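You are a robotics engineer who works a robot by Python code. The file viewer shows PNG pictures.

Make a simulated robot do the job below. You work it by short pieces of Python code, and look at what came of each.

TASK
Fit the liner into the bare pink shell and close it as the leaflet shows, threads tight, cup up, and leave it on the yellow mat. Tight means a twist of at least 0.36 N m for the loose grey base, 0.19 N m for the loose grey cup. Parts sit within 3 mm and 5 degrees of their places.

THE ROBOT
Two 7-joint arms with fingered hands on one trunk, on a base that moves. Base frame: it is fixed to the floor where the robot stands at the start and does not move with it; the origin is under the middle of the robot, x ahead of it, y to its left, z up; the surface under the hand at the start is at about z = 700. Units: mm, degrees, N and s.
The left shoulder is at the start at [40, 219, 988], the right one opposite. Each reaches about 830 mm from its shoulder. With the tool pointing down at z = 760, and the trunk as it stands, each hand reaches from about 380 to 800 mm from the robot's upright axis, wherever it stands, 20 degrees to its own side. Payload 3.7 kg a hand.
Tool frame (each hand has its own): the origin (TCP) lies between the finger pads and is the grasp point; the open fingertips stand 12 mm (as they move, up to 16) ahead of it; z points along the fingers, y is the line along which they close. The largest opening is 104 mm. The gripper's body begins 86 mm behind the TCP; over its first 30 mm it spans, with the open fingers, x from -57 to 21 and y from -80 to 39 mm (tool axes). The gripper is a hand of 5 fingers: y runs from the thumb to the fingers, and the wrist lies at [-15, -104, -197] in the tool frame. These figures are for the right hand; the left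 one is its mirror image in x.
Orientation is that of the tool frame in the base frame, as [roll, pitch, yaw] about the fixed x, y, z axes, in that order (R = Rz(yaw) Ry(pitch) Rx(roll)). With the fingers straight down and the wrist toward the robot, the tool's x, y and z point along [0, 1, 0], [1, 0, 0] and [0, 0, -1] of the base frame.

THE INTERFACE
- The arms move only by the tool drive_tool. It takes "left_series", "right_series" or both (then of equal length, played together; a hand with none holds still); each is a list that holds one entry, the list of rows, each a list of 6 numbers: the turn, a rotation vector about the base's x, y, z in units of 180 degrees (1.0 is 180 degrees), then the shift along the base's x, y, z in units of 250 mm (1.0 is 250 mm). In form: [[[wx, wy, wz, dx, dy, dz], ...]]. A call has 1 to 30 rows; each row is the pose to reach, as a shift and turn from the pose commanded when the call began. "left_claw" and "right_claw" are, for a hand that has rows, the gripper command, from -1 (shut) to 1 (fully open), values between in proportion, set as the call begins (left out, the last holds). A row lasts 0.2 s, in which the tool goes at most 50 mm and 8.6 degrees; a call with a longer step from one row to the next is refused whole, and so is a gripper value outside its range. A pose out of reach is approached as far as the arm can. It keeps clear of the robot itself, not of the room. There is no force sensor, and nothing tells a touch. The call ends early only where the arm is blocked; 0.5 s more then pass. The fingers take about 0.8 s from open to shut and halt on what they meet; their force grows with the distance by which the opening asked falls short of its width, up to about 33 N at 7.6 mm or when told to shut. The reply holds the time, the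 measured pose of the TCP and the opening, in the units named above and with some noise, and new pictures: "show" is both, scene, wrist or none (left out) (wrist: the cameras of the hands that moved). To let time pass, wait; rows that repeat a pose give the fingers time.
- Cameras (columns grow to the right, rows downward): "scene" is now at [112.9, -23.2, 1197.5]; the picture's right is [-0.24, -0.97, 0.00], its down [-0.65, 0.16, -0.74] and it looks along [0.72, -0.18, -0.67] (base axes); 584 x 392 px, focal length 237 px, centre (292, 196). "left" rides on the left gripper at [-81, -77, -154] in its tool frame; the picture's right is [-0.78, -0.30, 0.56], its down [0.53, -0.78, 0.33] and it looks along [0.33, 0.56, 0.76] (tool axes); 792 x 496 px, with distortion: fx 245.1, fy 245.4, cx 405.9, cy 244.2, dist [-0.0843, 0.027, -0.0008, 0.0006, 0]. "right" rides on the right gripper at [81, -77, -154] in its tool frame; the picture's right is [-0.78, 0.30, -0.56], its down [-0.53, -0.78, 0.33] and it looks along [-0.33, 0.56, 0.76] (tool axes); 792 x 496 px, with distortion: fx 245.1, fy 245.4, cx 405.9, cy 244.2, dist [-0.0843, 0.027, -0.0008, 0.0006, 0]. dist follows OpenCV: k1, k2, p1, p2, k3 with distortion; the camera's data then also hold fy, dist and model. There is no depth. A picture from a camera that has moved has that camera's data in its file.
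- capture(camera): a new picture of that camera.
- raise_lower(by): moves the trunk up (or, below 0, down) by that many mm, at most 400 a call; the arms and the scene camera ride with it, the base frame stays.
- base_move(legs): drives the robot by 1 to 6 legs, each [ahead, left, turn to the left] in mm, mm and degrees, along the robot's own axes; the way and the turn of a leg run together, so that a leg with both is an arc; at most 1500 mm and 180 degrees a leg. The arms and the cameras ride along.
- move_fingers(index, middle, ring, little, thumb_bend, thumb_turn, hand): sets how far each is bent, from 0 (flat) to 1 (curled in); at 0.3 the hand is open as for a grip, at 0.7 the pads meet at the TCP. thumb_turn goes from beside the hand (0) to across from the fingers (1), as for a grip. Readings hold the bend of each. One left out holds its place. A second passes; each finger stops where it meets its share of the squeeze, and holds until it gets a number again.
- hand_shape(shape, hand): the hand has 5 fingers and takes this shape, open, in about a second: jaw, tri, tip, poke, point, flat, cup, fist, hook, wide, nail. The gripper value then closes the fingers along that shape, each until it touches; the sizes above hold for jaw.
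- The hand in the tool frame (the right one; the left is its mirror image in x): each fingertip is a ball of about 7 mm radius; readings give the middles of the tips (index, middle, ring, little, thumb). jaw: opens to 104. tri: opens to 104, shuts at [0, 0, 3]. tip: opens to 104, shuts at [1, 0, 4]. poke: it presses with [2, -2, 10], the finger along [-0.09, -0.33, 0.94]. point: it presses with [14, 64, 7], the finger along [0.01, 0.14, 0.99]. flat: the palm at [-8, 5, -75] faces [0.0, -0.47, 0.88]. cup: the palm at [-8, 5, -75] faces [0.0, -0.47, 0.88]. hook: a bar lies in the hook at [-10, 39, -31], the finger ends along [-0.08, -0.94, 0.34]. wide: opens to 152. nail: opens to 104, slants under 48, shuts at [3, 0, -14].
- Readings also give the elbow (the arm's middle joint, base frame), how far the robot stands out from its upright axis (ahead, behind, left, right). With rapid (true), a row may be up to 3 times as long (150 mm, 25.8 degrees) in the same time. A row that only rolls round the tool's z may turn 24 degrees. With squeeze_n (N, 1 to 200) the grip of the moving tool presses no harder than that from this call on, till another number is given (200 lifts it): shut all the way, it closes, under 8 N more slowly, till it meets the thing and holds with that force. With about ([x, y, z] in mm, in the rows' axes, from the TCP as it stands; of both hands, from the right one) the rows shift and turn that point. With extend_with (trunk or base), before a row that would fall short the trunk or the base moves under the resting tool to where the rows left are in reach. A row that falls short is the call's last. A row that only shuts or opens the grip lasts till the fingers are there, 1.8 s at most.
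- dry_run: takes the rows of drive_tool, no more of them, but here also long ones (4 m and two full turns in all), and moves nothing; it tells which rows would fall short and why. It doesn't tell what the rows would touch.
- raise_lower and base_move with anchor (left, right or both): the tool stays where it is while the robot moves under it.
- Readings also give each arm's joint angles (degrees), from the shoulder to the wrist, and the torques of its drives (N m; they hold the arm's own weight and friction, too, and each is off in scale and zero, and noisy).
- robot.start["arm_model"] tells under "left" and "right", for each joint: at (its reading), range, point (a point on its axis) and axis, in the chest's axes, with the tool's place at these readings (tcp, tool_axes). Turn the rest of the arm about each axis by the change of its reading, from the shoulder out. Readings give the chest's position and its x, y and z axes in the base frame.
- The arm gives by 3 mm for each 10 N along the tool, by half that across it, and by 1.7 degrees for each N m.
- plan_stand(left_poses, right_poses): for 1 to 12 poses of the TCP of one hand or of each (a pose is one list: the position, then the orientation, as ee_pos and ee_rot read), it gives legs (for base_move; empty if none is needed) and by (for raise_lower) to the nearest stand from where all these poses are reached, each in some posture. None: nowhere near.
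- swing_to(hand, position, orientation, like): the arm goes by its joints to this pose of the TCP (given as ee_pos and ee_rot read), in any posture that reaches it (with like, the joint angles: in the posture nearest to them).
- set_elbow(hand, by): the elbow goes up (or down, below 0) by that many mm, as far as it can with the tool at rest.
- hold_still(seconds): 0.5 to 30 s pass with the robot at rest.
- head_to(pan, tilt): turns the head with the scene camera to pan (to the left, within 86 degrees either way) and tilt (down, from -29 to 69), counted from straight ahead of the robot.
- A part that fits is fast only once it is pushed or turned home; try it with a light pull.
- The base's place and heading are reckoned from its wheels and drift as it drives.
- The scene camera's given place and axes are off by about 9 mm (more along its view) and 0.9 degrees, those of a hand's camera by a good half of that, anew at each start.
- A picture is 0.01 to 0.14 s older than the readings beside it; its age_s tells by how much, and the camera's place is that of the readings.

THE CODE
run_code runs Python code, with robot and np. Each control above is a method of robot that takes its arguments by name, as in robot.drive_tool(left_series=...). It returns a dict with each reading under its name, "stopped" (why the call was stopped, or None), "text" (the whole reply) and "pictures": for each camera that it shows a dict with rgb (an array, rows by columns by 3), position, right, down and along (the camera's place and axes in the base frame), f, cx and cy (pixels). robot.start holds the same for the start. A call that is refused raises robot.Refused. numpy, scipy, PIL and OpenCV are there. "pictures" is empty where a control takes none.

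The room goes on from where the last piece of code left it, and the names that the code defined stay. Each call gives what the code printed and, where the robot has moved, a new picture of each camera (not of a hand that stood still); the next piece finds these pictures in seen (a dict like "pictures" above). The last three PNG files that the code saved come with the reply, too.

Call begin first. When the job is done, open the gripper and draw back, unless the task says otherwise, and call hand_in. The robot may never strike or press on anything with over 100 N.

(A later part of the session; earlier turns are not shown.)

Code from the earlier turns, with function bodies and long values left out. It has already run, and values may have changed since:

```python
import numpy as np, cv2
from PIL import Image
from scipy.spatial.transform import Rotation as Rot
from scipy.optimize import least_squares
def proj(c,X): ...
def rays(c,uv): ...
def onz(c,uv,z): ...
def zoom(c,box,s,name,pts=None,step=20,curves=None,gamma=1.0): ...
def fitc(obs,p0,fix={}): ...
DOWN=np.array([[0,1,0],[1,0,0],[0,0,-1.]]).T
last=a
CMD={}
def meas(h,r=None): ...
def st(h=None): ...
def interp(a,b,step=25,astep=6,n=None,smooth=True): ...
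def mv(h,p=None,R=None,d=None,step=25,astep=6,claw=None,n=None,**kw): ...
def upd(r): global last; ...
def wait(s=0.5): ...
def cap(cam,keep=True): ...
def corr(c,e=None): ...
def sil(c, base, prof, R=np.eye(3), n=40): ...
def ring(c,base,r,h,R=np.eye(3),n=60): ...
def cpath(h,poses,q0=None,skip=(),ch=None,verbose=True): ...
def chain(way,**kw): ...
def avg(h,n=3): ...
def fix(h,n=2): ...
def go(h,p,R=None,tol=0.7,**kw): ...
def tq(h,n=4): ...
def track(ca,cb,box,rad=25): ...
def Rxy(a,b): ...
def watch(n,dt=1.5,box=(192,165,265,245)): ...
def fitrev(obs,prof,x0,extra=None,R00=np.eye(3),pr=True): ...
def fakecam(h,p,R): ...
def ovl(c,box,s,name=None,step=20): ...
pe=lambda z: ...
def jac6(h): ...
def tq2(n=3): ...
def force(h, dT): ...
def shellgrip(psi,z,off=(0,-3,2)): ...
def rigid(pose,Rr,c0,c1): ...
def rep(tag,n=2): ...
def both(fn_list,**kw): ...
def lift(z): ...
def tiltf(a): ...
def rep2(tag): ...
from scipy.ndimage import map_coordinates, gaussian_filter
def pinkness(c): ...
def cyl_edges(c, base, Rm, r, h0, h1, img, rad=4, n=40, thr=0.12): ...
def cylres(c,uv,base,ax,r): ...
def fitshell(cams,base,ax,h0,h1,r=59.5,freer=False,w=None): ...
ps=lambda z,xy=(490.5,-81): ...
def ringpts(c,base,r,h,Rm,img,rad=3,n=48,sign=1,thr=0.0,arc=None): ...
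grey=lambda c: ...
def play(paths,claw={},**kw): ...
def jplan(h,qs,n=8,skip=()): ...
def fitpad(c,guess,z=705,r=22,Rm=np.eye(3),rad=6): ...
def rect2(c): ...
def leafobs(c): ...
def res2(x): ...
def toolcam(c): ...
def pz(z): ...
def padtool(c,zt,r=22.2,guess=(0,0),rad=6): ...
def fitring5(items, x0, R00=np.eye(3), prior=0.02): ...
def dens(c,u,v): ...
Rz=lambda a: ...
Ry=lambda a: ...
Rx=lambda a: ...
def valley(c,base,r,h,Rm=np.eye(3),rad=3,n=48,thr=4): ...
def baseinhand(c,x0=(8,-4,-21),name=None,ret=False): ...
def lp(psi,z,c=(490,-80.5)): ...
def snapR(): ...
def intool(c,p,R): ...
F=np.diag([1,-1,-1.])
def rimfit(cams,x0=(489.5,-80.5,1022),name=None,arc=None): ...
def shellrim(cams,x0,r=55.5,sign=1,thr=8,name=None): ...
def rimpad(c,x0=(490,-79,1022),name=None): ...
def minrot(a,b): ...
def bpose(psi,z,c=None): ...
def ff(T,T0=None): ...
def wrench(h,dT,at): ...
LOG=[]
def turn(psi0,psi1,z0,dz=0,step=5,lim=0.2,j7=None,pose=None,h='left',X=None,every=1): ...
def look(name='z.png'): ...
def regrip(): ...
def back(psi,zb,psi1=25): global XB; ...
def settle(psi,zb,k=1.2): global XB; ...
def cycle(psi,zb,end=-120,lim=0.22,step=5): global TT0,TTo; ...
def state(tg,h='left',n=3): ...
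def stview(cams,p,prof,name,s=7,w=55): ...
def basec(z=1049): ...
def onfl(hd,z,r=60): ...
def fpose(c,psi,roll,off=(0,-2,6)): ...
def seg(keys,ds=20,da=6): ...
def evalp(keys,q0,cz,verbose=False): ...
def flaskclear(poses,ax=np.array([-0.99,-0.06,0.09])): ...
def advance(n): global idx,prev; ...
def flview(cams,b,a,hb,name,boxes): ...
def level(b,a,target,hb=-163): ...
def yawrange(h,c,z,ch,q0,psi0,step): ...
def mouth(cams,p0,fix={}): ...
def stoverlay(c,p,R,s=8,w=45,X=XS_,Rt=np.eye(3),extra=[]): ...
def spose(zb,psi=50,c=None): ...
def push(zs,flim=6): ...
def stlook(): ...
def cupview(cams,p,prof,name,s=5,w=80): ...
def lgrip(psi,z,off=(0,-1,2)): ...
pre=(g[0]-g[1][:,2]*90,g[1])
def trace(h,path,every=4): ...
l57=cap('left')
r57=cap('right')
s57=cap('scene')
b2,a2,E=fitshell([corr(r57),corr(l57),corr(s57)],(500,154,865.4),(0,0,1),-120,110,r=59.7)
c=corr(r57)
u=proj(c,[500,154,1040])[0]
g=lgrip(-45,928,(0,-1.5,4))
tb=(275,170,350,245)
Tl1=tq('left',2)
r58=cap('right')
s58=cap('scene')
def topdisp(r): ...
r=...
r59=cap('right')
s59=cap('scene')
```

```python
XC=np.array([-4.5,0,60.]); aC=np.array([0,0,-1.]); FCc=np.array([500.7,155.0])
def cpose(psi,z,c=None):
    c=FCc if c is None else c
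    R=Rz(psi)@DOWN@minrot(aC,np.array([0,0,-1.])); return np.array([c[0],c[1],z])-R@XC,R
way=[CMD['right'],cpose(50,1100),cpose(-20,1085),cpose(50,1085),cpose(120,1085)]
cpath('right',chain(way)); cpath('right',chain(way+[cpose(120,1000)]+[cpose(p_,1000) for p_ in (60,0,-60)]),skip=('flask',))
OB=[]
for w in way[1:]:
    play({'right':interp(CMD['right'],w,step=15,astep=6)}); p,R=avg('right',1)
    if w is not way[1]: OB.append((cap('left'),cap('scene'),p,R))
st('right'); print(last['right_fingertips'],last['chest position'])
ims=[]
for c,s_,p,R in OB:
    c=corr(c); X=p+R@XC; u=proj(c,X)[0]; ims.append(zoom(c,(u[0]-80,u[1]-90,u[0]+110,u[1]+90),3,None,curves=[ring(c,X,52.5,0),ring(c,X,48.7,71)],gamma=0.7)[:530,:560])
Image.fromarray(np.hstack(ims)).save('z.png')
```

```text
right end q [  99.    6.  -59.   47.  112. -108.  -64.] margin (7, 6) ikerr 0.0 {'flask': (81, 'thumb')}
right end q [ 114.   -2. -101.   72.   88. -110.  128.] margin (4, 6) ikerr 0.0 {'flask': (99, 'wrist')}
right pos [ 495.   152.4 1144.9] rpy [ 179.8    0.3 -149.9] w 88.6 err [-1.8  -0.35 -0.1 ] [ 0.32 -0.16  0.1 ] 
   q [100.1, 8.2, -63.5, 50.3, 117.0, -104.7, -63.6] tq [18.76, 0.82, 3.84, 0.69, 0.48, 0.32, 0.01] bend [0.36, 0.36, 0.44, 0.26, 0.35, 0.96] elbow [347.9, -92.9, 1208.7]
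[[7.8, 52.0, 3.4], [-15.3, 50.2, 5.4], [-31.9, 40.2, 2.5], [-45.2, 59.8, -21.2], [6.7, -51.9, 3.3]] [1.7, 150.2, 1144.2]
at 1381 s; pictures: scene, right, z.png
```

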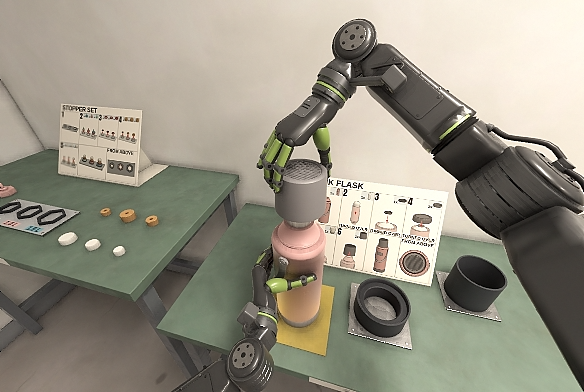

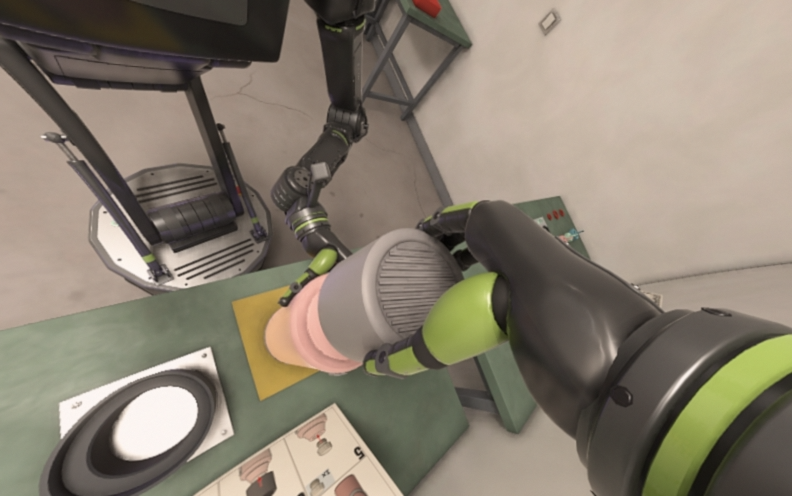

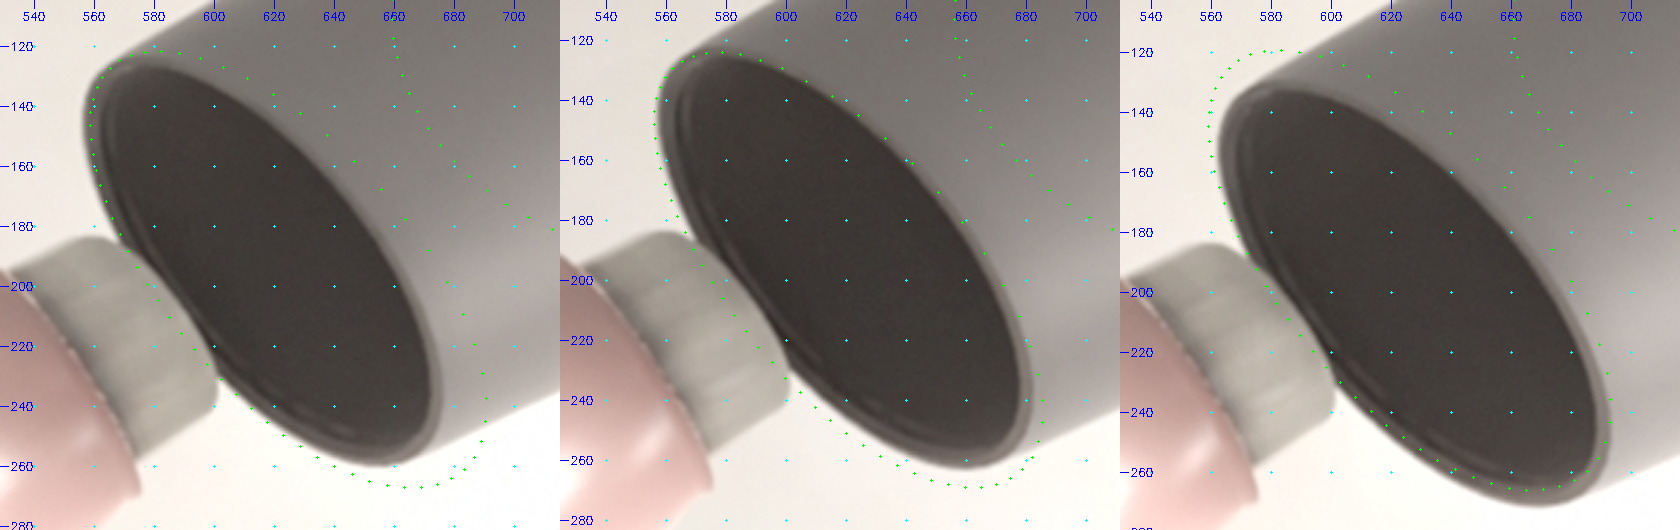

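```python
def darkedge(c,seed,box):
    x0,y0,x1,y1=box; g_=cv2.GaussianBlur(c['rgb'].astype(np.float32).mean(2),(0,0),0.6)
    out=[]; t=np.arange(5,95,0.1)
    for a in np.radians(np.arange(0,360,6)):
        v=map_coordinates(g_,[seed[1]+t*np.sin(a),seed[0]+t*np.cos(a)],order=1); base=np.median(v[:80]); 
        k=np.argmax(v>base+22)
        if k==0: continue
        gr=np.gradient(v); lo=max(k-12,0); j=lo+gr[lo:k+12].argmax(); out.append((seed[0]+t[j]*np.cos(a),seed[1]+t[j]*np.sin(a)))
    return np.array(out)
ED=[]
for (c,s_,p,R),seed in zip(OB,[(618,190),(622,192),(630,200)]):
    e=darkedge(c,seed,(0,0,0,0)); keep=~((e[:,0]<612)&(e[:,1]>178)); ED.append(e[keep])
def model(x):
    out=[]
    for (c,s_,p,R),e in zip(OB,ED):
        cc=corr(c); Rm=R@F@Rxy(x[3],x[4]); X=p+R@x[:3]+x[6:9]
        pts=ring(cc,X,x[5],0,Rm,720); j=np.linalg.norm(e[:,None]-pts[None],axis=2).argmin(1)
        T=pts[(j+1)%720]-pts[j-1]; T/=np.linalg.norm(T,axis=1)[:,None]; d=e-pts[j]; out.append(d[:,0]*T[:,1]-d[:,1]*T[:,0])
    return np.r_[np.concatenate(out),x[6:9]*np.array([1,1,3])]
x0=np.array([-4.5,0,60,0,0,48,0,0,0.]); hs=np.diag([.1,.1,.1,.002,.002,.1,.1,.1,.1])
s=least_squares(model,x0,loss='soft_l1',x_scale=[1,1,1,.02,.02,1,1,1,1],jac=lambda x:np.stack([(model(x+d)-model(x-d))/(2*np.abs(d).sum()) for d in hs],1))
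x=s.x; aC_=(F@Rxy(x[3],x[4]))[:,2]; print(x,np.degrees(aC_[:2]),np.sqrt(np.mean(s.fun**2)))
ims=[]
for (c,s_,p,R),e in zip(OB,ED):
    c=corr(c); X=p+R@x[:3]+x[6:9]; Rm=R@F@Rxy(x[3],x[4]); u=proj(c,X)[0]; ims.append(zoom(c,(u[0]-80,u[1]-90,u[0]+110,u[1]+90),3,None,pts=e[::2],curves=[ring(c,X,x[5],0,Rm),ring(c,X,51.5,0,Rm),sil(c,X,[(51.5,0),(48.7,71)],Rm)],gamma=0.7)[:530,:560])
Image.fromarray(np.hstack(ims)).save('z.png')
r60=cap('right'); ct=toolcam(r60); Rt=F@Rxy(x[3],x[4])
zoom(ct,(300,200,490,400),4.5,'z2.png',curves=[ring(ct,x[:3],51.5,0,Rt),ring(ct,x[:3],48.7,71,Rt),ring(ct,x[:3],38.2,74.5,Rt)])
```

```text
[ 0.74 -0.05 60.46 -0.02 -0.01 46.22  0.9  -1.12 -0.  ] [-0.89  0.76] 1.7780815564426502
at 1381 s; pictures: z.png, z2.png
```

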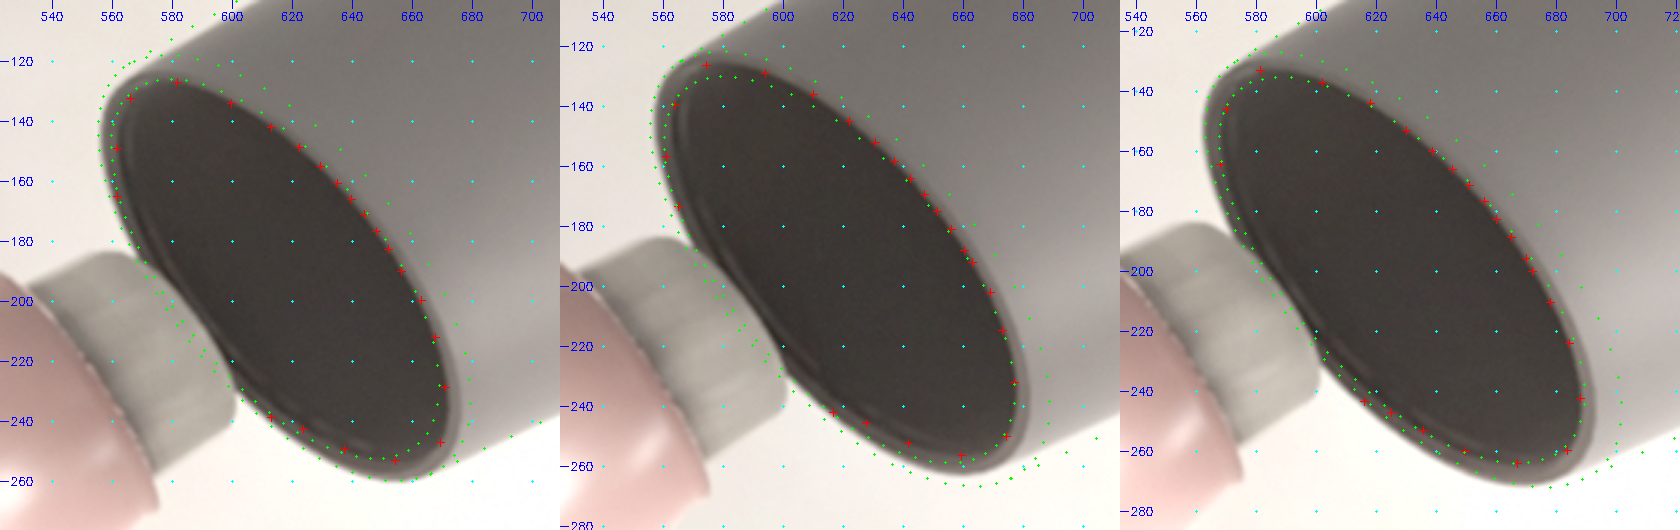

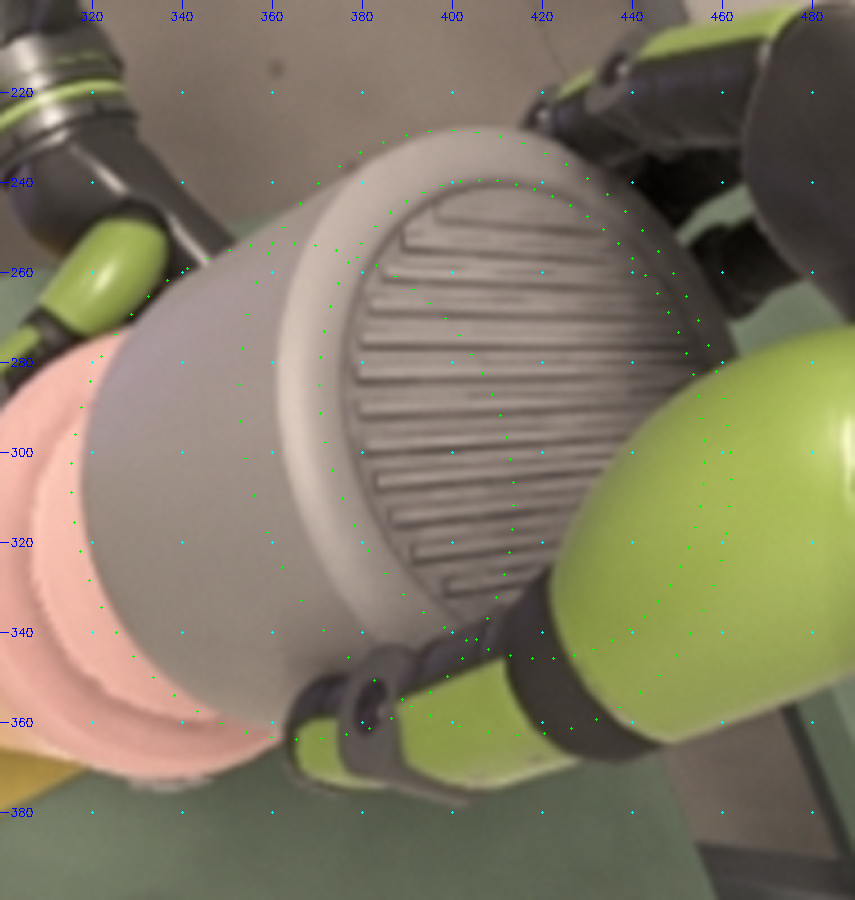

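```python
def edgepts(c,uvs,rad=4,sign=0,ch=None):
    g_=cv2.GaussianBlur(c['rgb'].astype(np.float32),(0,0),0.6); uvs=np.array(uvs,float); out=[]
    T=np.gradient(uvs,axis=0); N=np.c_[T[:,1],-T[:,0]]; N/=np.linalg.norm(N,axis=1)[:,None]; t=np.arange(-rad,rad+.01,.1)
    for u,n_ in zip(uvs,N):
        V=np.stack([map_coordinates(g_[...,k],[u[1]+t*n_[1],u[0]+t*n_[0]],order=3,prefilter=False) for k in range(3)],1); gr=np.linalg.norm(np.gradient(V,axis=0),axis=1); j=gr.argmax()
        if 2<j<len(t)-3: out.append(u+t[j]*n_)
    return np.array(out)
def dens(p,n=4):
    p=np.array(p,float); return np.array([a+(b-a)*t for a,b in zip(p[:-1],p[1:]) for t in np.arange(n)/n])
ct=toolcam(r60)
e_bot=edgepts(ct,dens([(327,275),(321,290),(318,305),(319.5,322),(326,338),(337,351),(349,358)],2),rad=3)
e_sil=edgepts(ct,dens([(335,265),(350,254),(368,243)],3),rad=3)
e_sh=edgepts(ct,dens([(367,253),(363,266),(361.3,283),(362.5,302),(367,319),(375,334)],2),rad=2.5)
e_top=valley(ct,np.array([-5,0,-14.5]),38.2,0,F,rad=4,n=90,thr=4); e_top=e_top[(e_top[:,1]<325)&((e_top[:,0]<430))]
cL=corr(OB[0][0]); cL=dict(cL); cL['position']=np.mean([corr(o[0])['position'] for o in OB],0)
eo=[edgepts(o[0],dens(p_,3),rad=3) for o,p_ in zip(OB,[[(566,127),(558,135),(556.5,150),(561,168),(567,181)],[(568,126),(559,133),(557,148),(561,166),(567,180)],[(573,133),(565,142),(562.5,156),(566,173),(572,186)]])]
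eo2=[edgepts(o[0],dens(p_,3),rad=3) for o,p_ in zip(OB,[[(606,235),(620,247),(638,256.5),(654,259.5),(667,256)],[(608,237),(622,249),(642,259.5),(658,262.5),(672,258)],[(612,241),(628,255),(650,267),(668,271),(683,266)]])]
def rres(c,X,r_,h_,Rm,e):
    pts=ring(c,X,r_,h_,Rm,720); j=np.linalg.norm(e[:,None]-pts[None],axis=2).argmin(1)
    T=pts[(j+1)%720]-pts[j-1]; T/=np.linalg.norm(T,axis=1)[:,None]; d=e-pts[j]; return d[:,0]*T[:,1]-d[:,1]*T[:,0]
def model(x):
    Rt=F@Rxy(x[3],x[4]); out=[rres(ct,x[:3],x[6],0,Rt,e_bot),rres(ct,x[:3],38.2,x[7],Rt,e_top),0.3*rres(ct,x[:3],48.7,x[7]-3.5,Rt,e_sh)]
    for k,((c,s_,p,R),e) in enumerate(zip(OB,ED)):
        X=p+R@x[:3]+x[8:11]+x[11+3*k:14+3*k]; e=e[(e[:,0]>585)&(e[:,1]<235)]
        out+=[rres(cL,X,x[5],0,R@Rt,e),rres(cL,X,x[6],0,R@Rt,np.r_[eo[k],eo2[k]])]
    return np.r_[np.concatenate(out),x[8:11]*0.5,x[11:]*1.0,(x[7]-74.5)*0.5]
x0=np.r_[-2,0,60,0,0,47,50,74.5,np.zeros(12)]; hs=np.diag(np.r_[.1,.1,.1,.002,.002,np.full(15,.1)])
s=least_squares(model,x0,loss='soft_l1',x_scale=np.r_[1,1,1,.02,.02,np.ones(15)],jac=lambda x:np.stack([(model(x+d)-model(x-d))/(2*np.abs(d).sum()) for d in hs],1))
x=s.x; Rt=F@Rxy(x[3],x[4]); print(x,np.degrees(Rt[:2,2]),np.sqrt(np.mean(s.fun**2)))
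zoom(ct,(300,200,490,400),4.5,'z2.png',pts=np.r_[e_bot,e_top,e_sh],curves=[ring(ct,x[:3],x[6],0,Rt),ring(ct,x[:3],48.7,x[7]-3.5,Rt),ring(ct,x[:3],38.2,x[7],Rt)])
ims=[]
for k,((c,s_,p,R),e) in enumerate(zip(OB,ED)):
    X=p+R@x[:3]+x[8:11]+x[11+3*k:14+3*k]; Rm=R@Rt; u=proj(cL,X)[0]; c=dict(cL,rgb=c['rgb']); ims.append(zoom(c,(u[0]-80,u[1]-110,u[0]+110,u[1]+90),3,None,pts=np.r_[eo[k],eo2[k]][::2],curves=[ring(c,X,x[5],0,Rm),ring(c,X,x[6],0,Rm),sil(c,X,[(x[6],0),(48.7,71)],Rm)],gamma=0.7)[:590,:560])
Image.fromarray(np.hstack(ims)).save('z.png')
```

```text
[-2.72  1.17 61.29 -0.01 -0.   49.32 52.46 77.76  5.51 -1.91  3.03  2.17  0.2   0.21  0.    0.48  1.48 -0.49 -4.27 -0.78] [-0.43  0.06] 0.7862962223739474
at 1381 s; pictures: z2.png, z.png
```

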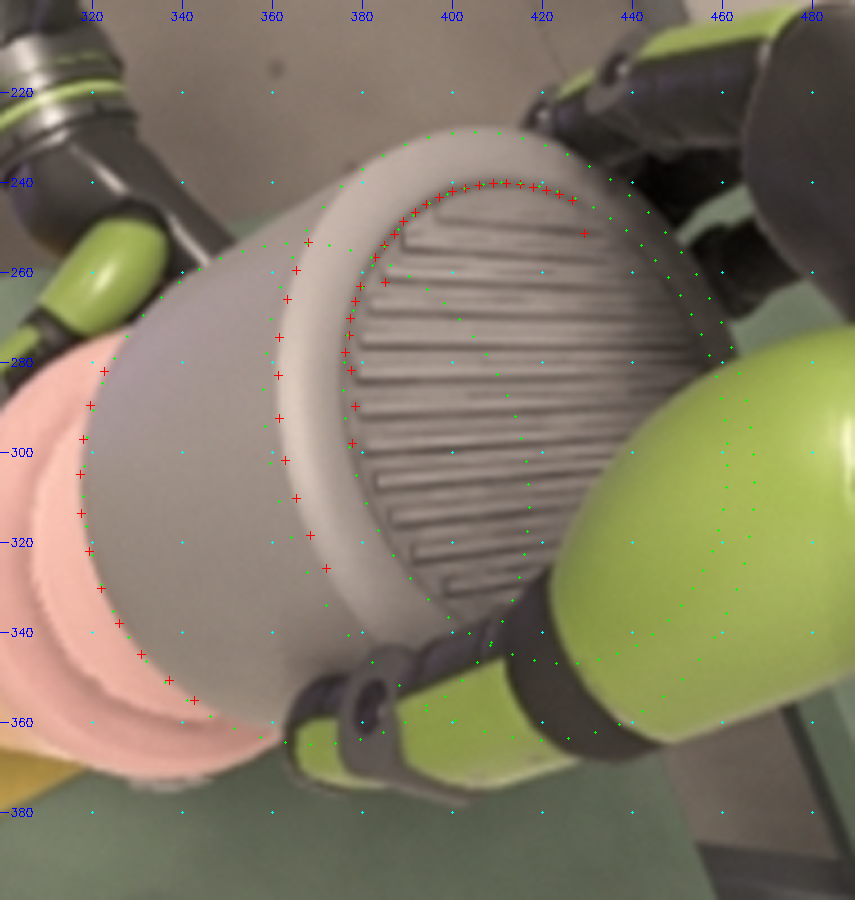

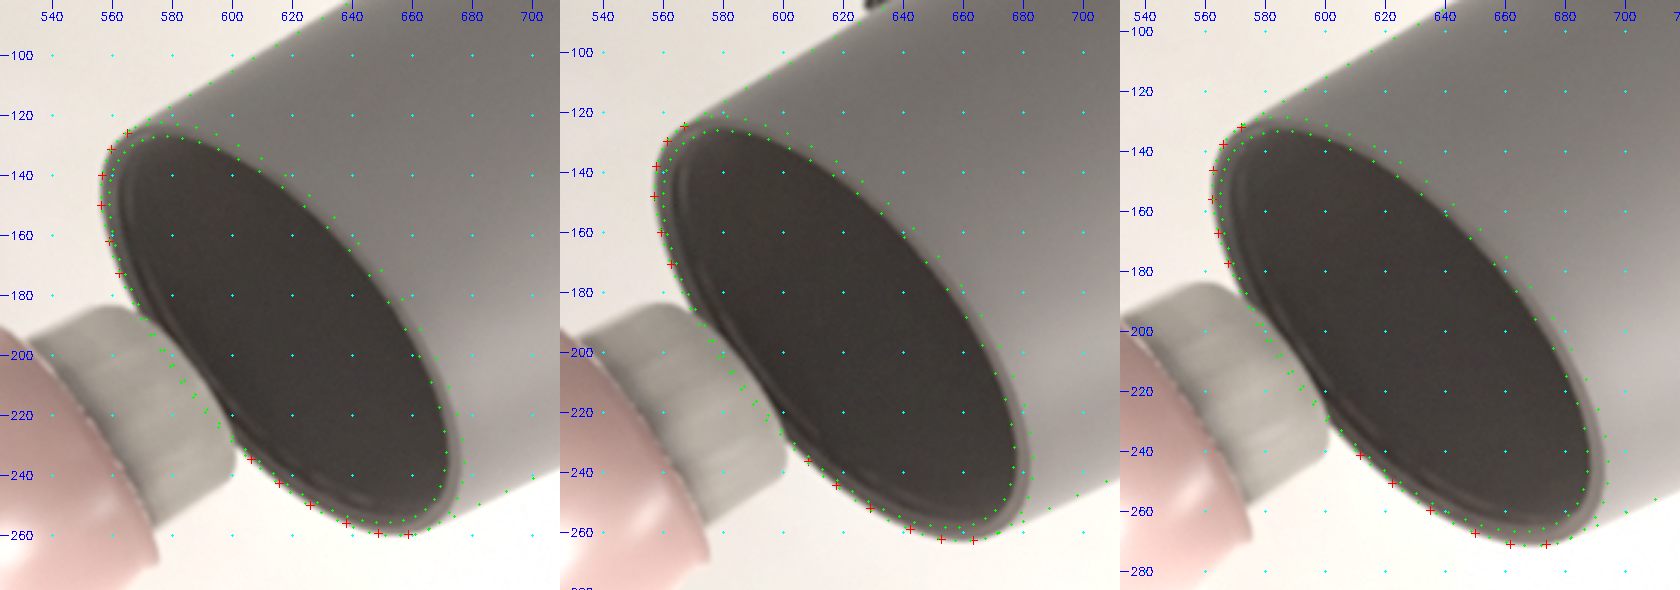

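```python
XC=np.array([-2.7,1.2,60.5]); ps0=115
go('right',*cpose(ps0,1075,FCc+[0,1.5])); mv('right',*cpose(ps0,1024,FCc+[0,1.5]),step=8); wait(0.5); st('right')
l61=cap('left'); r61=cap('right'); s61=cap('scene')
zoom(l61,(420,150,640,370),4.5,'z.png'); zoom(r61,(260,220,440,400),5,'z2.png'); zoom(s61,(255,185,345,275),9,'z3.png',step=10)
```

```text
right pos [ 499.3  155.1 1084.8] rpy [-179.8   -0.1 -155. ] w 88.6 err [0.54 0.83 0.3 ] [-0.22  0.01  0.  ] 
   q [93.5, 12.4, -66.0, 59.5, 114.2, -96.6, -59.7] tq [18.72, -0.09, 4.38, 0.89, 0.61, 0.37, 0.02] bend [0.36, 0.36, 0.44, 0.26, 0.35, 0.96] elbow [355.7, -114.6, 1173.2]
at 1387 s; pictures: scene, right, z.png, z2.png, z3.png
```

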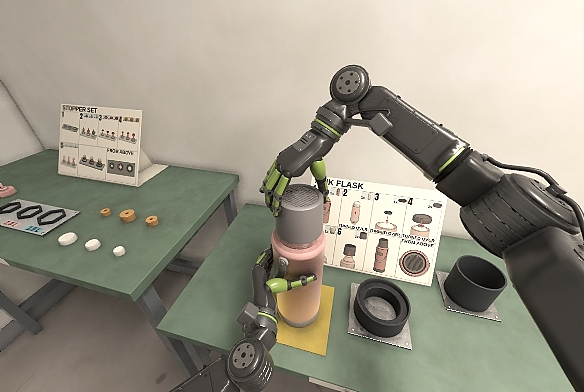

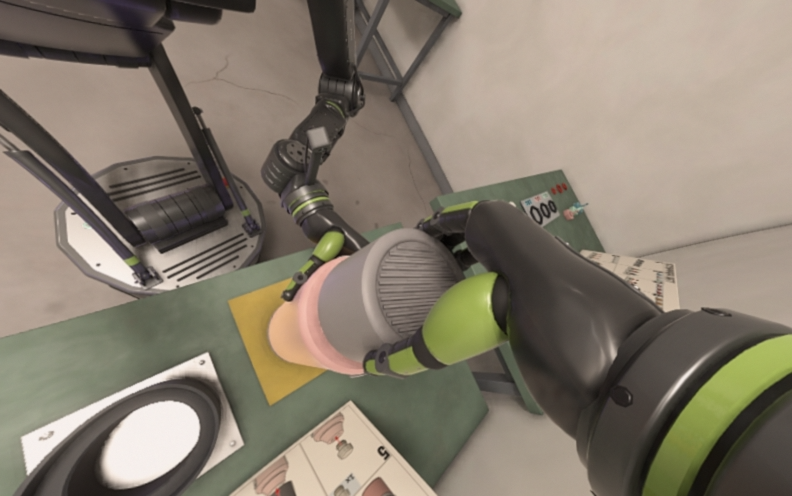

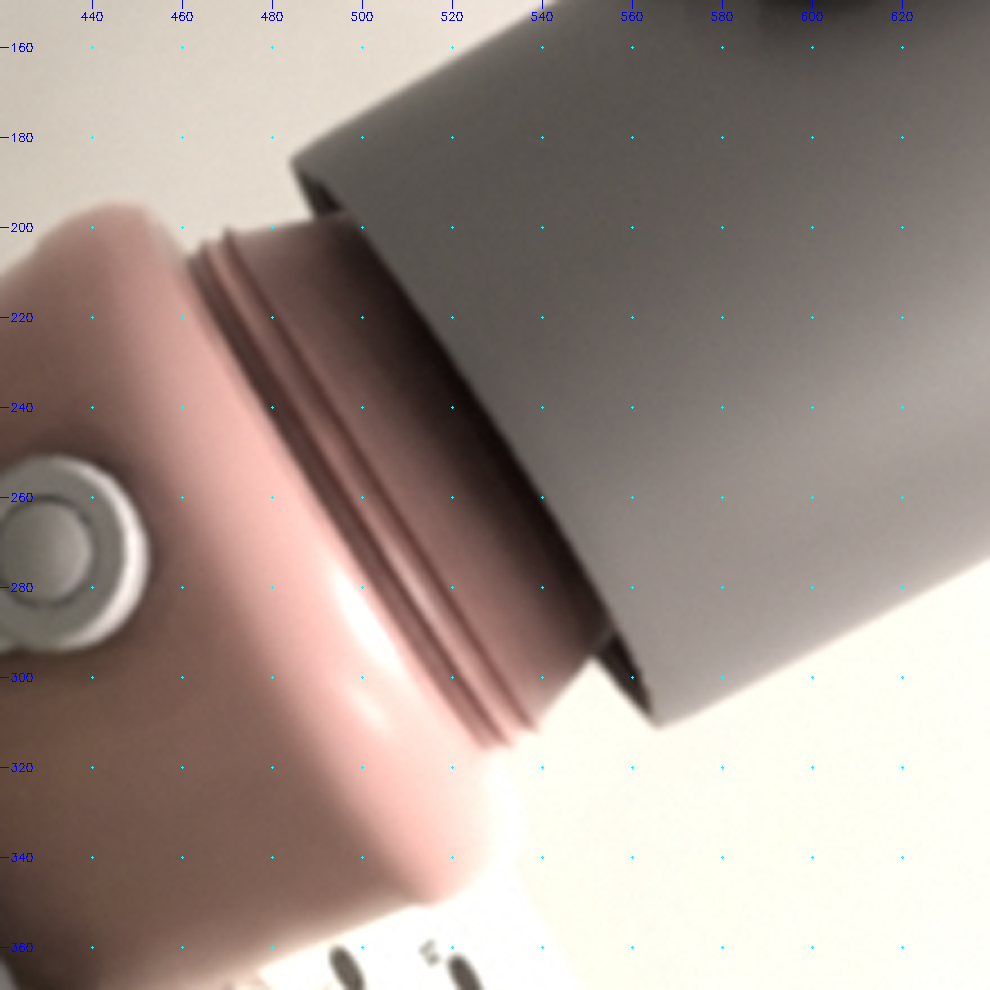

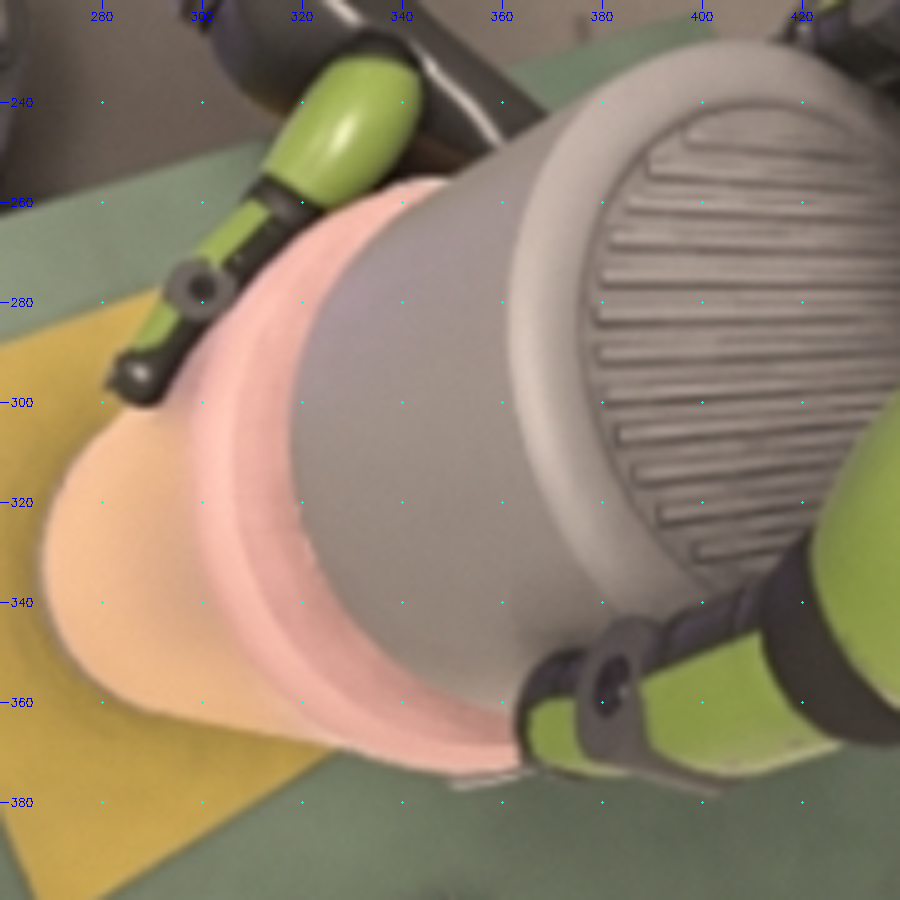

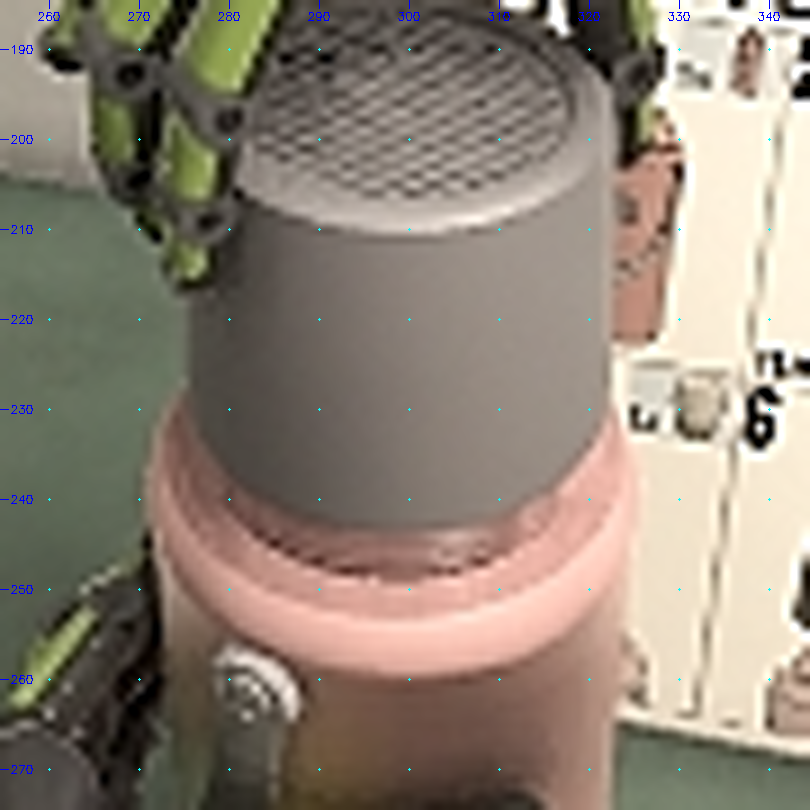

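```python
def azim(c,uv):
    v=rays(c,np.array(uv,float)); return np.degrees(np.arctan2(v[:,1],v[:,0])),v[:,2]/np.hypot(v[:,0],v[:,1])
c=corr(l61); D=np.linalg.norm(FCc-c['position'][:2]); print(D,c['position'])
for n_,uv in (('cup',[(484,185),(566,311)]),('cupup',[(543,150),(639,274)]),('bead',[(465,203.5),(534,315)]),('bead1',[(470,201),(539,311.5)]),('neckbase',[(461,208),(528,316)]),('body',[(420,210),(480,363)]),('shoulder',[(444,195),(516,350)])):
    a,t=azim(c,uv); h=abs(a[0]-a[1])/2; print(n_,'az',round(a.mean(),2),'R',round(D*np.sin(np.radians(h)),1),'z',np.round(c['position'][2]+t*D*np.cos(np.radians(h)),1))
c=corr(r61); D2=np.linalg.norm(FCc-c['position'][:2]); print(D2,c['position'])
e1=edgepts(r61,dens([(346,255),(330,259),(316,269),(305,283)],3),rad=3); e2=edgepts(r61,dens([(330,369.5),(341,373),(352,374.5),(362,373.5)],3),rad=2.5)
e3=edgepts(r61,dens([(336,264),(327,275),(321,290),(318,305),(319.5,322),(326,338),(337,351),(349,358),(360,362)],2),rad=3)
print('flask',[np.round(fitc([(c,np.r_[e1,e2])],[*FCc,z_,60.5],fix={2:z_})[0],1) for z_ in (983,987,991)],[np.round(fitc([(c,np.r_[e1,e2])],[*FCc,987,r_],fix={3:r_})[0],1) for r_ in (60,61)])
print('cup',[np.round(fitc([(c,e3)],[*FCc,z_,52],fix={2:z_})[0],1) for z_ in (1022,1024)])
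c=corr(s61); D3=np.linalg.norm(FCc-c['position'][:2])
for n_,uv in (('cup',[(275.3,226),(322.3,226)]),('shoulder',[(270.7,238),(325.4,238)])):
    a,t=azim(c,uv); h=abs(a[0]-a[1])/2; print(n_,'az',round(a.mean(),2),'R',round(D3*np.sin(np.radians(h)),1),D3)
```

```text
188.11566257146845 [ 327.15  227.58 1009.33]
cup az -23.27 R 50.1 z [1021.9 1023.2]
cupup az -23.21 R 48.4 z [1065.1 1068. ]
bead az -22.99 R 45.4 z [1004.3 1005.3]
bead1 az -22.94 R 44.9 z [1008.2 1009.1]
neckbase az -23.02 R 44.3 z [1000.2 1001.6]
body az -22.99 R 59.3 z [974.9 959.7]
shoulder az -23.22 R 59.4 z [995.3 984.9]
113.19257884453937 [ 455.35   51.29 1238.3 ]
flask [array([501.4, 156.2, 983. ,  63.3]), array([500.7, 154.6, 987. ,  62.3]), array([500. , 153. , 991. ,  61.3])] [array([499. , 150.8, 996.3,  60. ]), array([499.7, 152.4, 992.3,  61. ])]
cup [array([ 499.4,  154.2, 1022. ,   51.4]), array([ 499. ,  153.3, 1024. ,   50.9])]
cup az -1.21 R 50.2 384.1867729295413
shoulder az -1.03 R 60.6 384.1867729295413
at 1387 s; pictures: none, as the robot has not moved
```

```python
FCc=FCc+[0.9,2.3]
mv('right',*cpose(ps0,1016),n=3); TT0=tq2(3); LI=[]
for z in (1013.5,1011.5,1009.5,1007.5,1006,1004.5,1003,1001.5,1000):
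    mv('right',*cpose(ps0,z),n=1); T=tq2(2); fl,fr=ff(T); p,R=meas('right'); LI.append(cap('left'))
    print(z,np.round(p+R@XC,1),'R',fr,'L',fl)
    if fr[2]<-4.5: break
zc=z
Image.fromarray(np.hstack([zoom(c,(430,170,580,350),4.5,None) for c in (LI[0],LI[-1])])).save('z.png'); print(last['right_fingertips'])
```

```text
1013.5 [ 501.8  156.5 1013. ] R [-0.  -0.2  0.3] L [ 0.9 -0.3  0. ]
1011.5 [ 501.6  157.3 1010.5] R [-0.1 -0.3  0.4] L [ 0.3 -0.3  0.2]
1009.5 [ 502.8  156.4 1008.6] R [-0.2  0.1 -0.4] L [ 0.1 -0.1  0. ]
1007.5 [ 501.6  157.  1007.2] R [-1.4  0.7 -0.7] L [ 1.3 -0.5 -0.2]
1006 [ 501.8  156.8 1007. ] R [-1.3  0.7 -3. ] L [ 1.1 -0.3  0.1]
1004.5 [ 502.1  156.8 1006.8] R [-1.7  1.3 -6.3] L [ 0.3 -0.4  0.1]
[[7.8, 52.0, 3.4], [-15.3, 50.2, 5.4], [-32.8, 39.5, 2.9], [-45.2, 59.8, -21.2], [6.7, -51.9, 3.3]]
at 1399 s; pictures: scene, right, z.png
```

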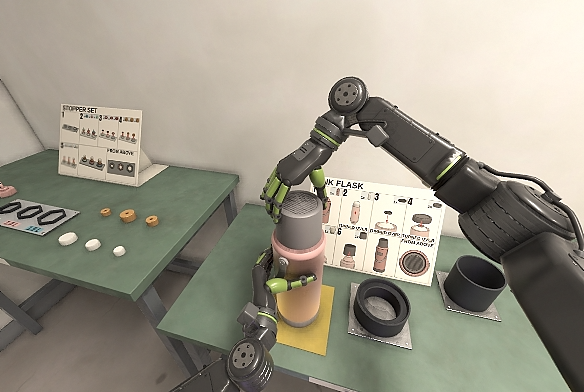

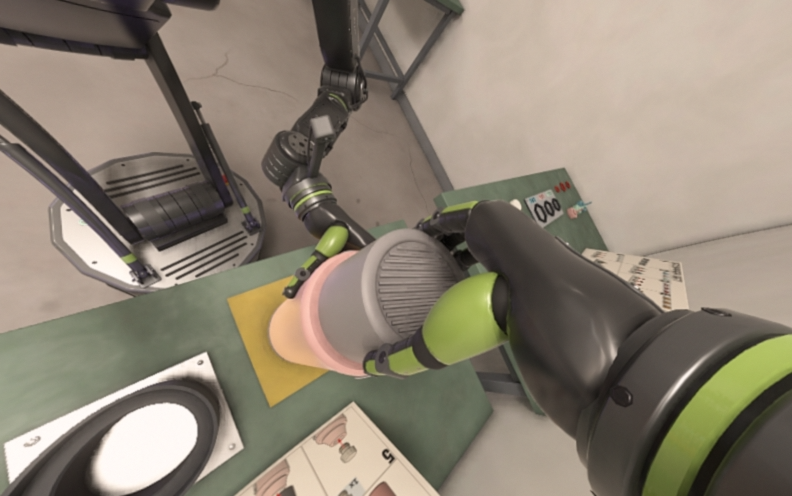

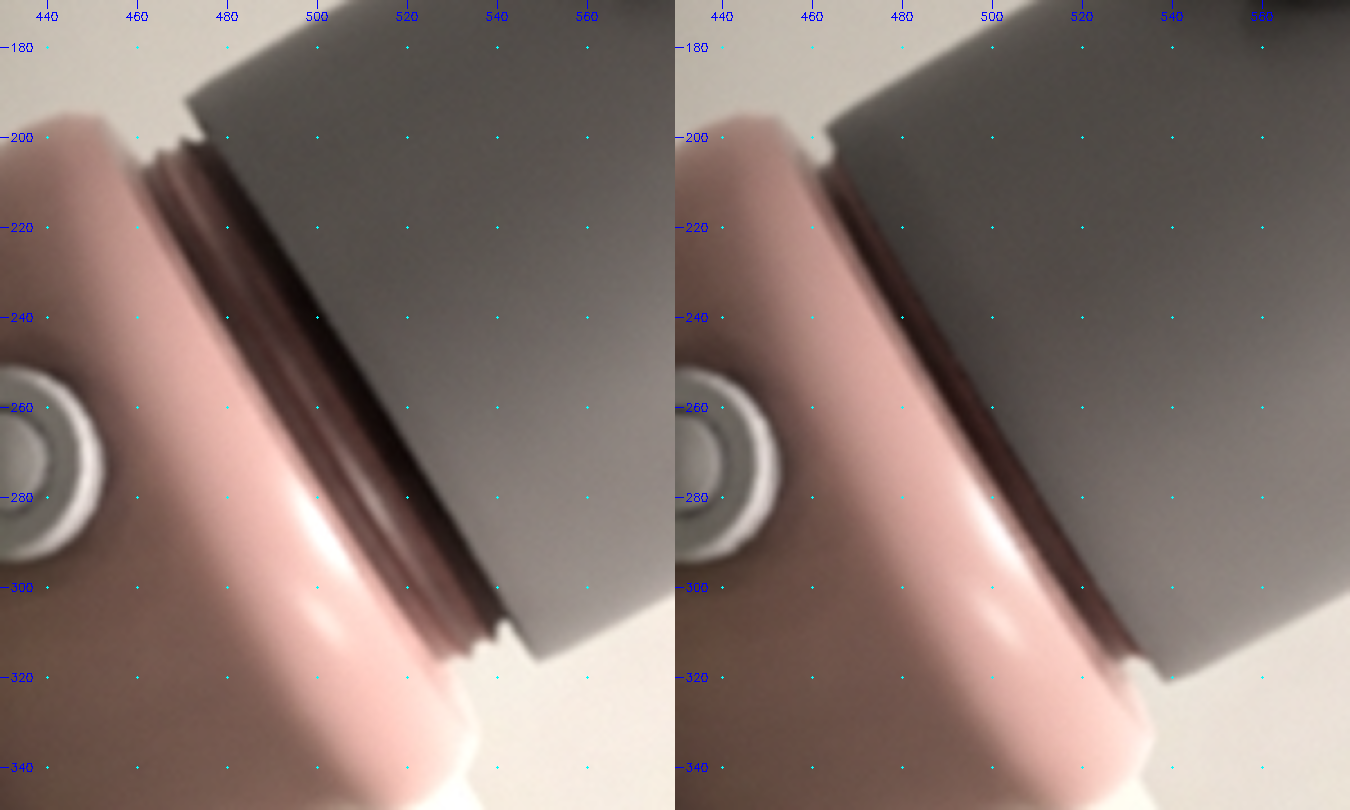

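```python
def gap(c):
    im=cv2.GaussianBlur(c['rgb'].astype(np.float32),(0,0),0.6); n_=np.array([0.845,-0.535]); tt=np.array([0.535,0.845]); t=np.arange(-14,14,0.1); c0=np.array([496.,258.])
    P=np.mean([[map_coordinates(im[...,k],[c0[1]+s_*tt[1]+t*n_[1],c0[0]+s_*tt[0]+t*n_[0]],order=1) for k in range(3)] for s_ in range(-8,9,2)],0)
    L=P.mean(0); g_=np.gradient(L); j=L.argmin(); a=g_[:j].argmin(); b=j+np.gradient(P[1])[j:].argmax()
    return round(t[a],1),round(t[b],1),round((t[b]-t[a])/1.75,1)
print(gap(LI[-1]))
def cturn(psi0,psi1,z0,dz,j7,step=5,lim=0.17,every=3):
    n=int(round(abs(psi1-psi0)/step))
    for i in range(1,n+1):
        psi=psi0+(psi1-psi0)*i/n; z=z0+dz*i/n; tg=cpose(psi,z)
        r=mv('right',*tg,n=1); p,R=meas('right'); e=np.degrees(Rot.from_matrix(R@tg[1].T).as_rotvec())
        T=np.array([last['left_joint torques'],last['right_joint torques']]); d7=T[1][6]-j7
        if abs(d7)>lim: wait(0.5); d7=(d7+last['right_joint torques'][6]-j7)/2
        LOG.append((psi,z,p+R@XC,e,T))
        if i%every==0 or abs(d7)>lim: print(round(psi,1),round(z,1),np.round(p+R@XC,1),np.round(e,1),'J7',round(d7,2),'left',np.round(force('left',T[0]-TT0[0]),1),gap(cap('left',keep=False)))
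        if r.get('stopped') or abs(d7)>lim: print('stop',r.get('stopped')); break
    return psi,z
psi,z=cturn(ps0,25,1005,-0.5,TT0[1][6])
l62=cap('left'); zoom(l62,(430,170,580,350),4.5,'z.png'); print(last['right_fingertips'],last['left_fingertips'])
```

```text
(np.float64(-6.2), np.float64(1.6), np.float64(4.5))
100.0 1004.9 [ 502.   156.6 1006.9] [-0.3  0.   0.4] J7 0.0 left [-0.2 -0.9  0.3] (np.float64(-6.2), np.float64(1.2), np.float64(4.2))
85.0 1004.8 [ 501.4  157.6 1006.1] [-0.3  0.   0.3] J7 -0.04 left [ 1.9 -2.5 -0. ] (np.float64(-6.2), np.float64(0.7), np.float64(3.9))
70.0 1004.8 [ 501.9  157.7 1006.8] [-0.1  0.  -0. ] J7 0.08 left [ 3.6 -4.   0.1] (np.float64(-5.8), np.float64(-0.2), np.float64(3.2))
55.0 1004.7 [ 502.8  155.9 1005.9] [-0.2  0.1  0.1] J7 0.14 left [ 1.5 -2.5 -0.1] (np.float64(-5.9), np.float64(-0.1), np.float64(3.3))
40.0 1004.6 [ 501.2  156.9 1007. ] [ 0.1  0.2 -0.1] J7 0.09 left [ 0.8 -4.   0.4] (np.float64(-6.0), np.float64(-0.4), np.float64(3.2))
25.0 1004.5 [ 502.6  156.2 1005.1] [ 0.2  0.1 -0.3] J7 0.16 left [ 2.  -5.7  0.4] (np.float64(-5.6), np.float64(-0.4), np.float64(3.0))
[[8.1, 51.0, 4.3], [-15.3, 50.2, 5.4], [-32.0, 40.5, 2.2], [-45.2, 59.8, -21.2], [5.4, -51.5, 3.5]] [[-6.6, 55.0, 2.9], [11.4, 55.1, 4.7], [27.5, 55.1, 0.8], [43.4, 59.2, -19.6], [-0.7, -70.5, -4.9]]
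at 1410 s; pictures: scene, right, z.png
```

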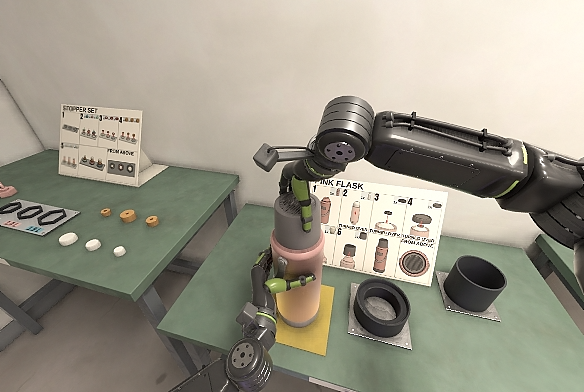

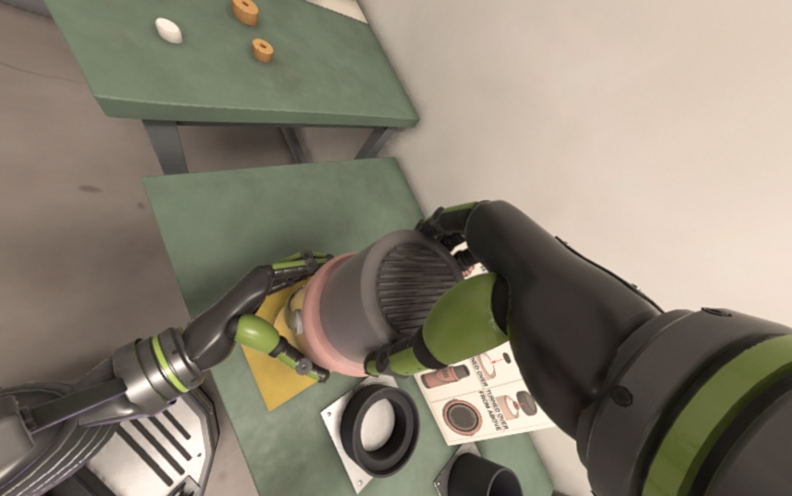

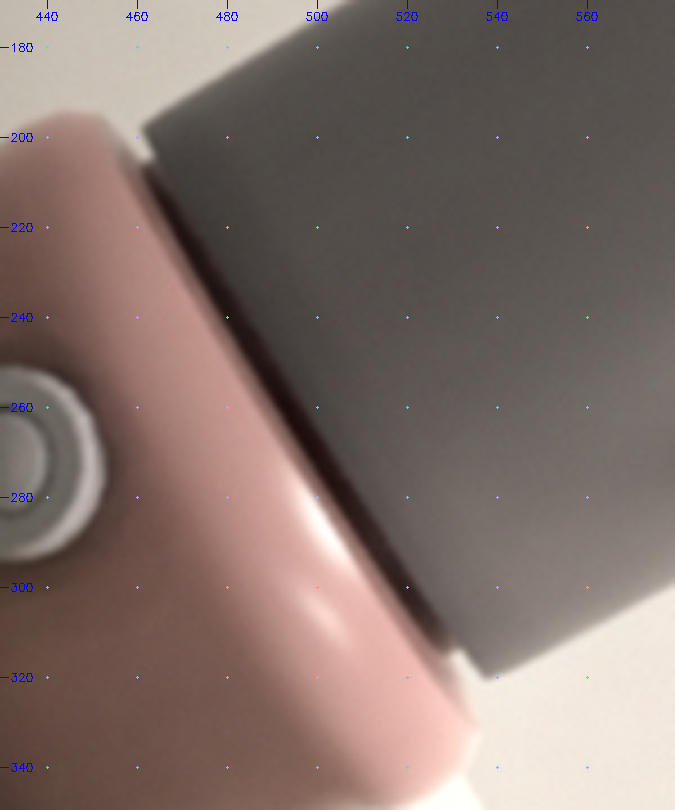

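```python
FCc=FCc+[0.3,-1.5]; mv('right',*cpose(psi,1004.7),n=1); T=tq2(3); print(ff(T)[0],T[1][6]-TT0[1][6])
psi,z=cturn(25,-40,1004.7,-0.7,TT0[1][6],lim=0.24,every=2)
l63=cap('left'); zoom(l63,(430,170,580,350),4.5,'z.png'); print(last['right_fingertips'],last['left_fingertips'],last['right_joint angles'])
```

```text
[ 1.4 -3.7  0.2] 0.12000000000000001
15.0 1004.6 [ 502.8  156.3 1005.7] [ 0.2  0.1 -0.1] J7 0.19 left [ 0.2 -3.8  0.1] (np.float64(-5.5), np.float64(-0.4), np.float64(2.9))
5.0 1004.5 [ 502.   155.3 1005.9] [ 0.2 -0.1  0.3] J7 0.11 left [ 3.1 -5.1 -0.1] (np.float64(-5.2), np.float64(-0.4), np.float64(2.7))
-5.0 1004.4 [ 503.5  154.6 1004.6] [ 0.5 -0.3  0.1] J7 0.1 left [ 1.9 -3.6  0.5] (np.float64(-5.2), np.float64(-0.6), np.float64(2.6))
-15.0 1004.3 [ 503.6  155.7 1006. ] [ 0.2 -0.1 -0.2] J7 0.17 left [-0.3 -3.4  0.4] (np.float64(-5.2), np.float64(-0.7), np.float64(2.6))
-25.0 1004.2 [ 501.   154.7 1006.5] [-0.  -0.1  0.3] J7 0.08 left [ 0.6 -4.5  0.9] (np.float64(-5.6), np.float64(-1.0), np.float64(2.6))
-35.0 1004.1 [ 501.   154.5 1006.4] [-0.4 -0.4  0. ] J7 0.08 left [ 1.5 -5.2  1.7] (np.float64(-5.6), np.float64(-1.2), np.float64(2.5))
[[7.8, 51.7, 4.5], [-15.3, 50.2, 5.4], [-32.0, 40.5, 2.2], [-45.2, 59.8, -21.2], [5.4, -51.5, 3.5]] [[-7.6, 55.8, 4.0], [11.4, 55.1, 4.7], [27.5, 55.1, 0.8], [43.4, 59.2, -19.6], [-0.7, -70.5, -4.9]] [114.7, 4.2, -98.7, 84.2, 81.7, -103.2, 114.8]
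at 1420 s; pictures: scene, right, z.png
```

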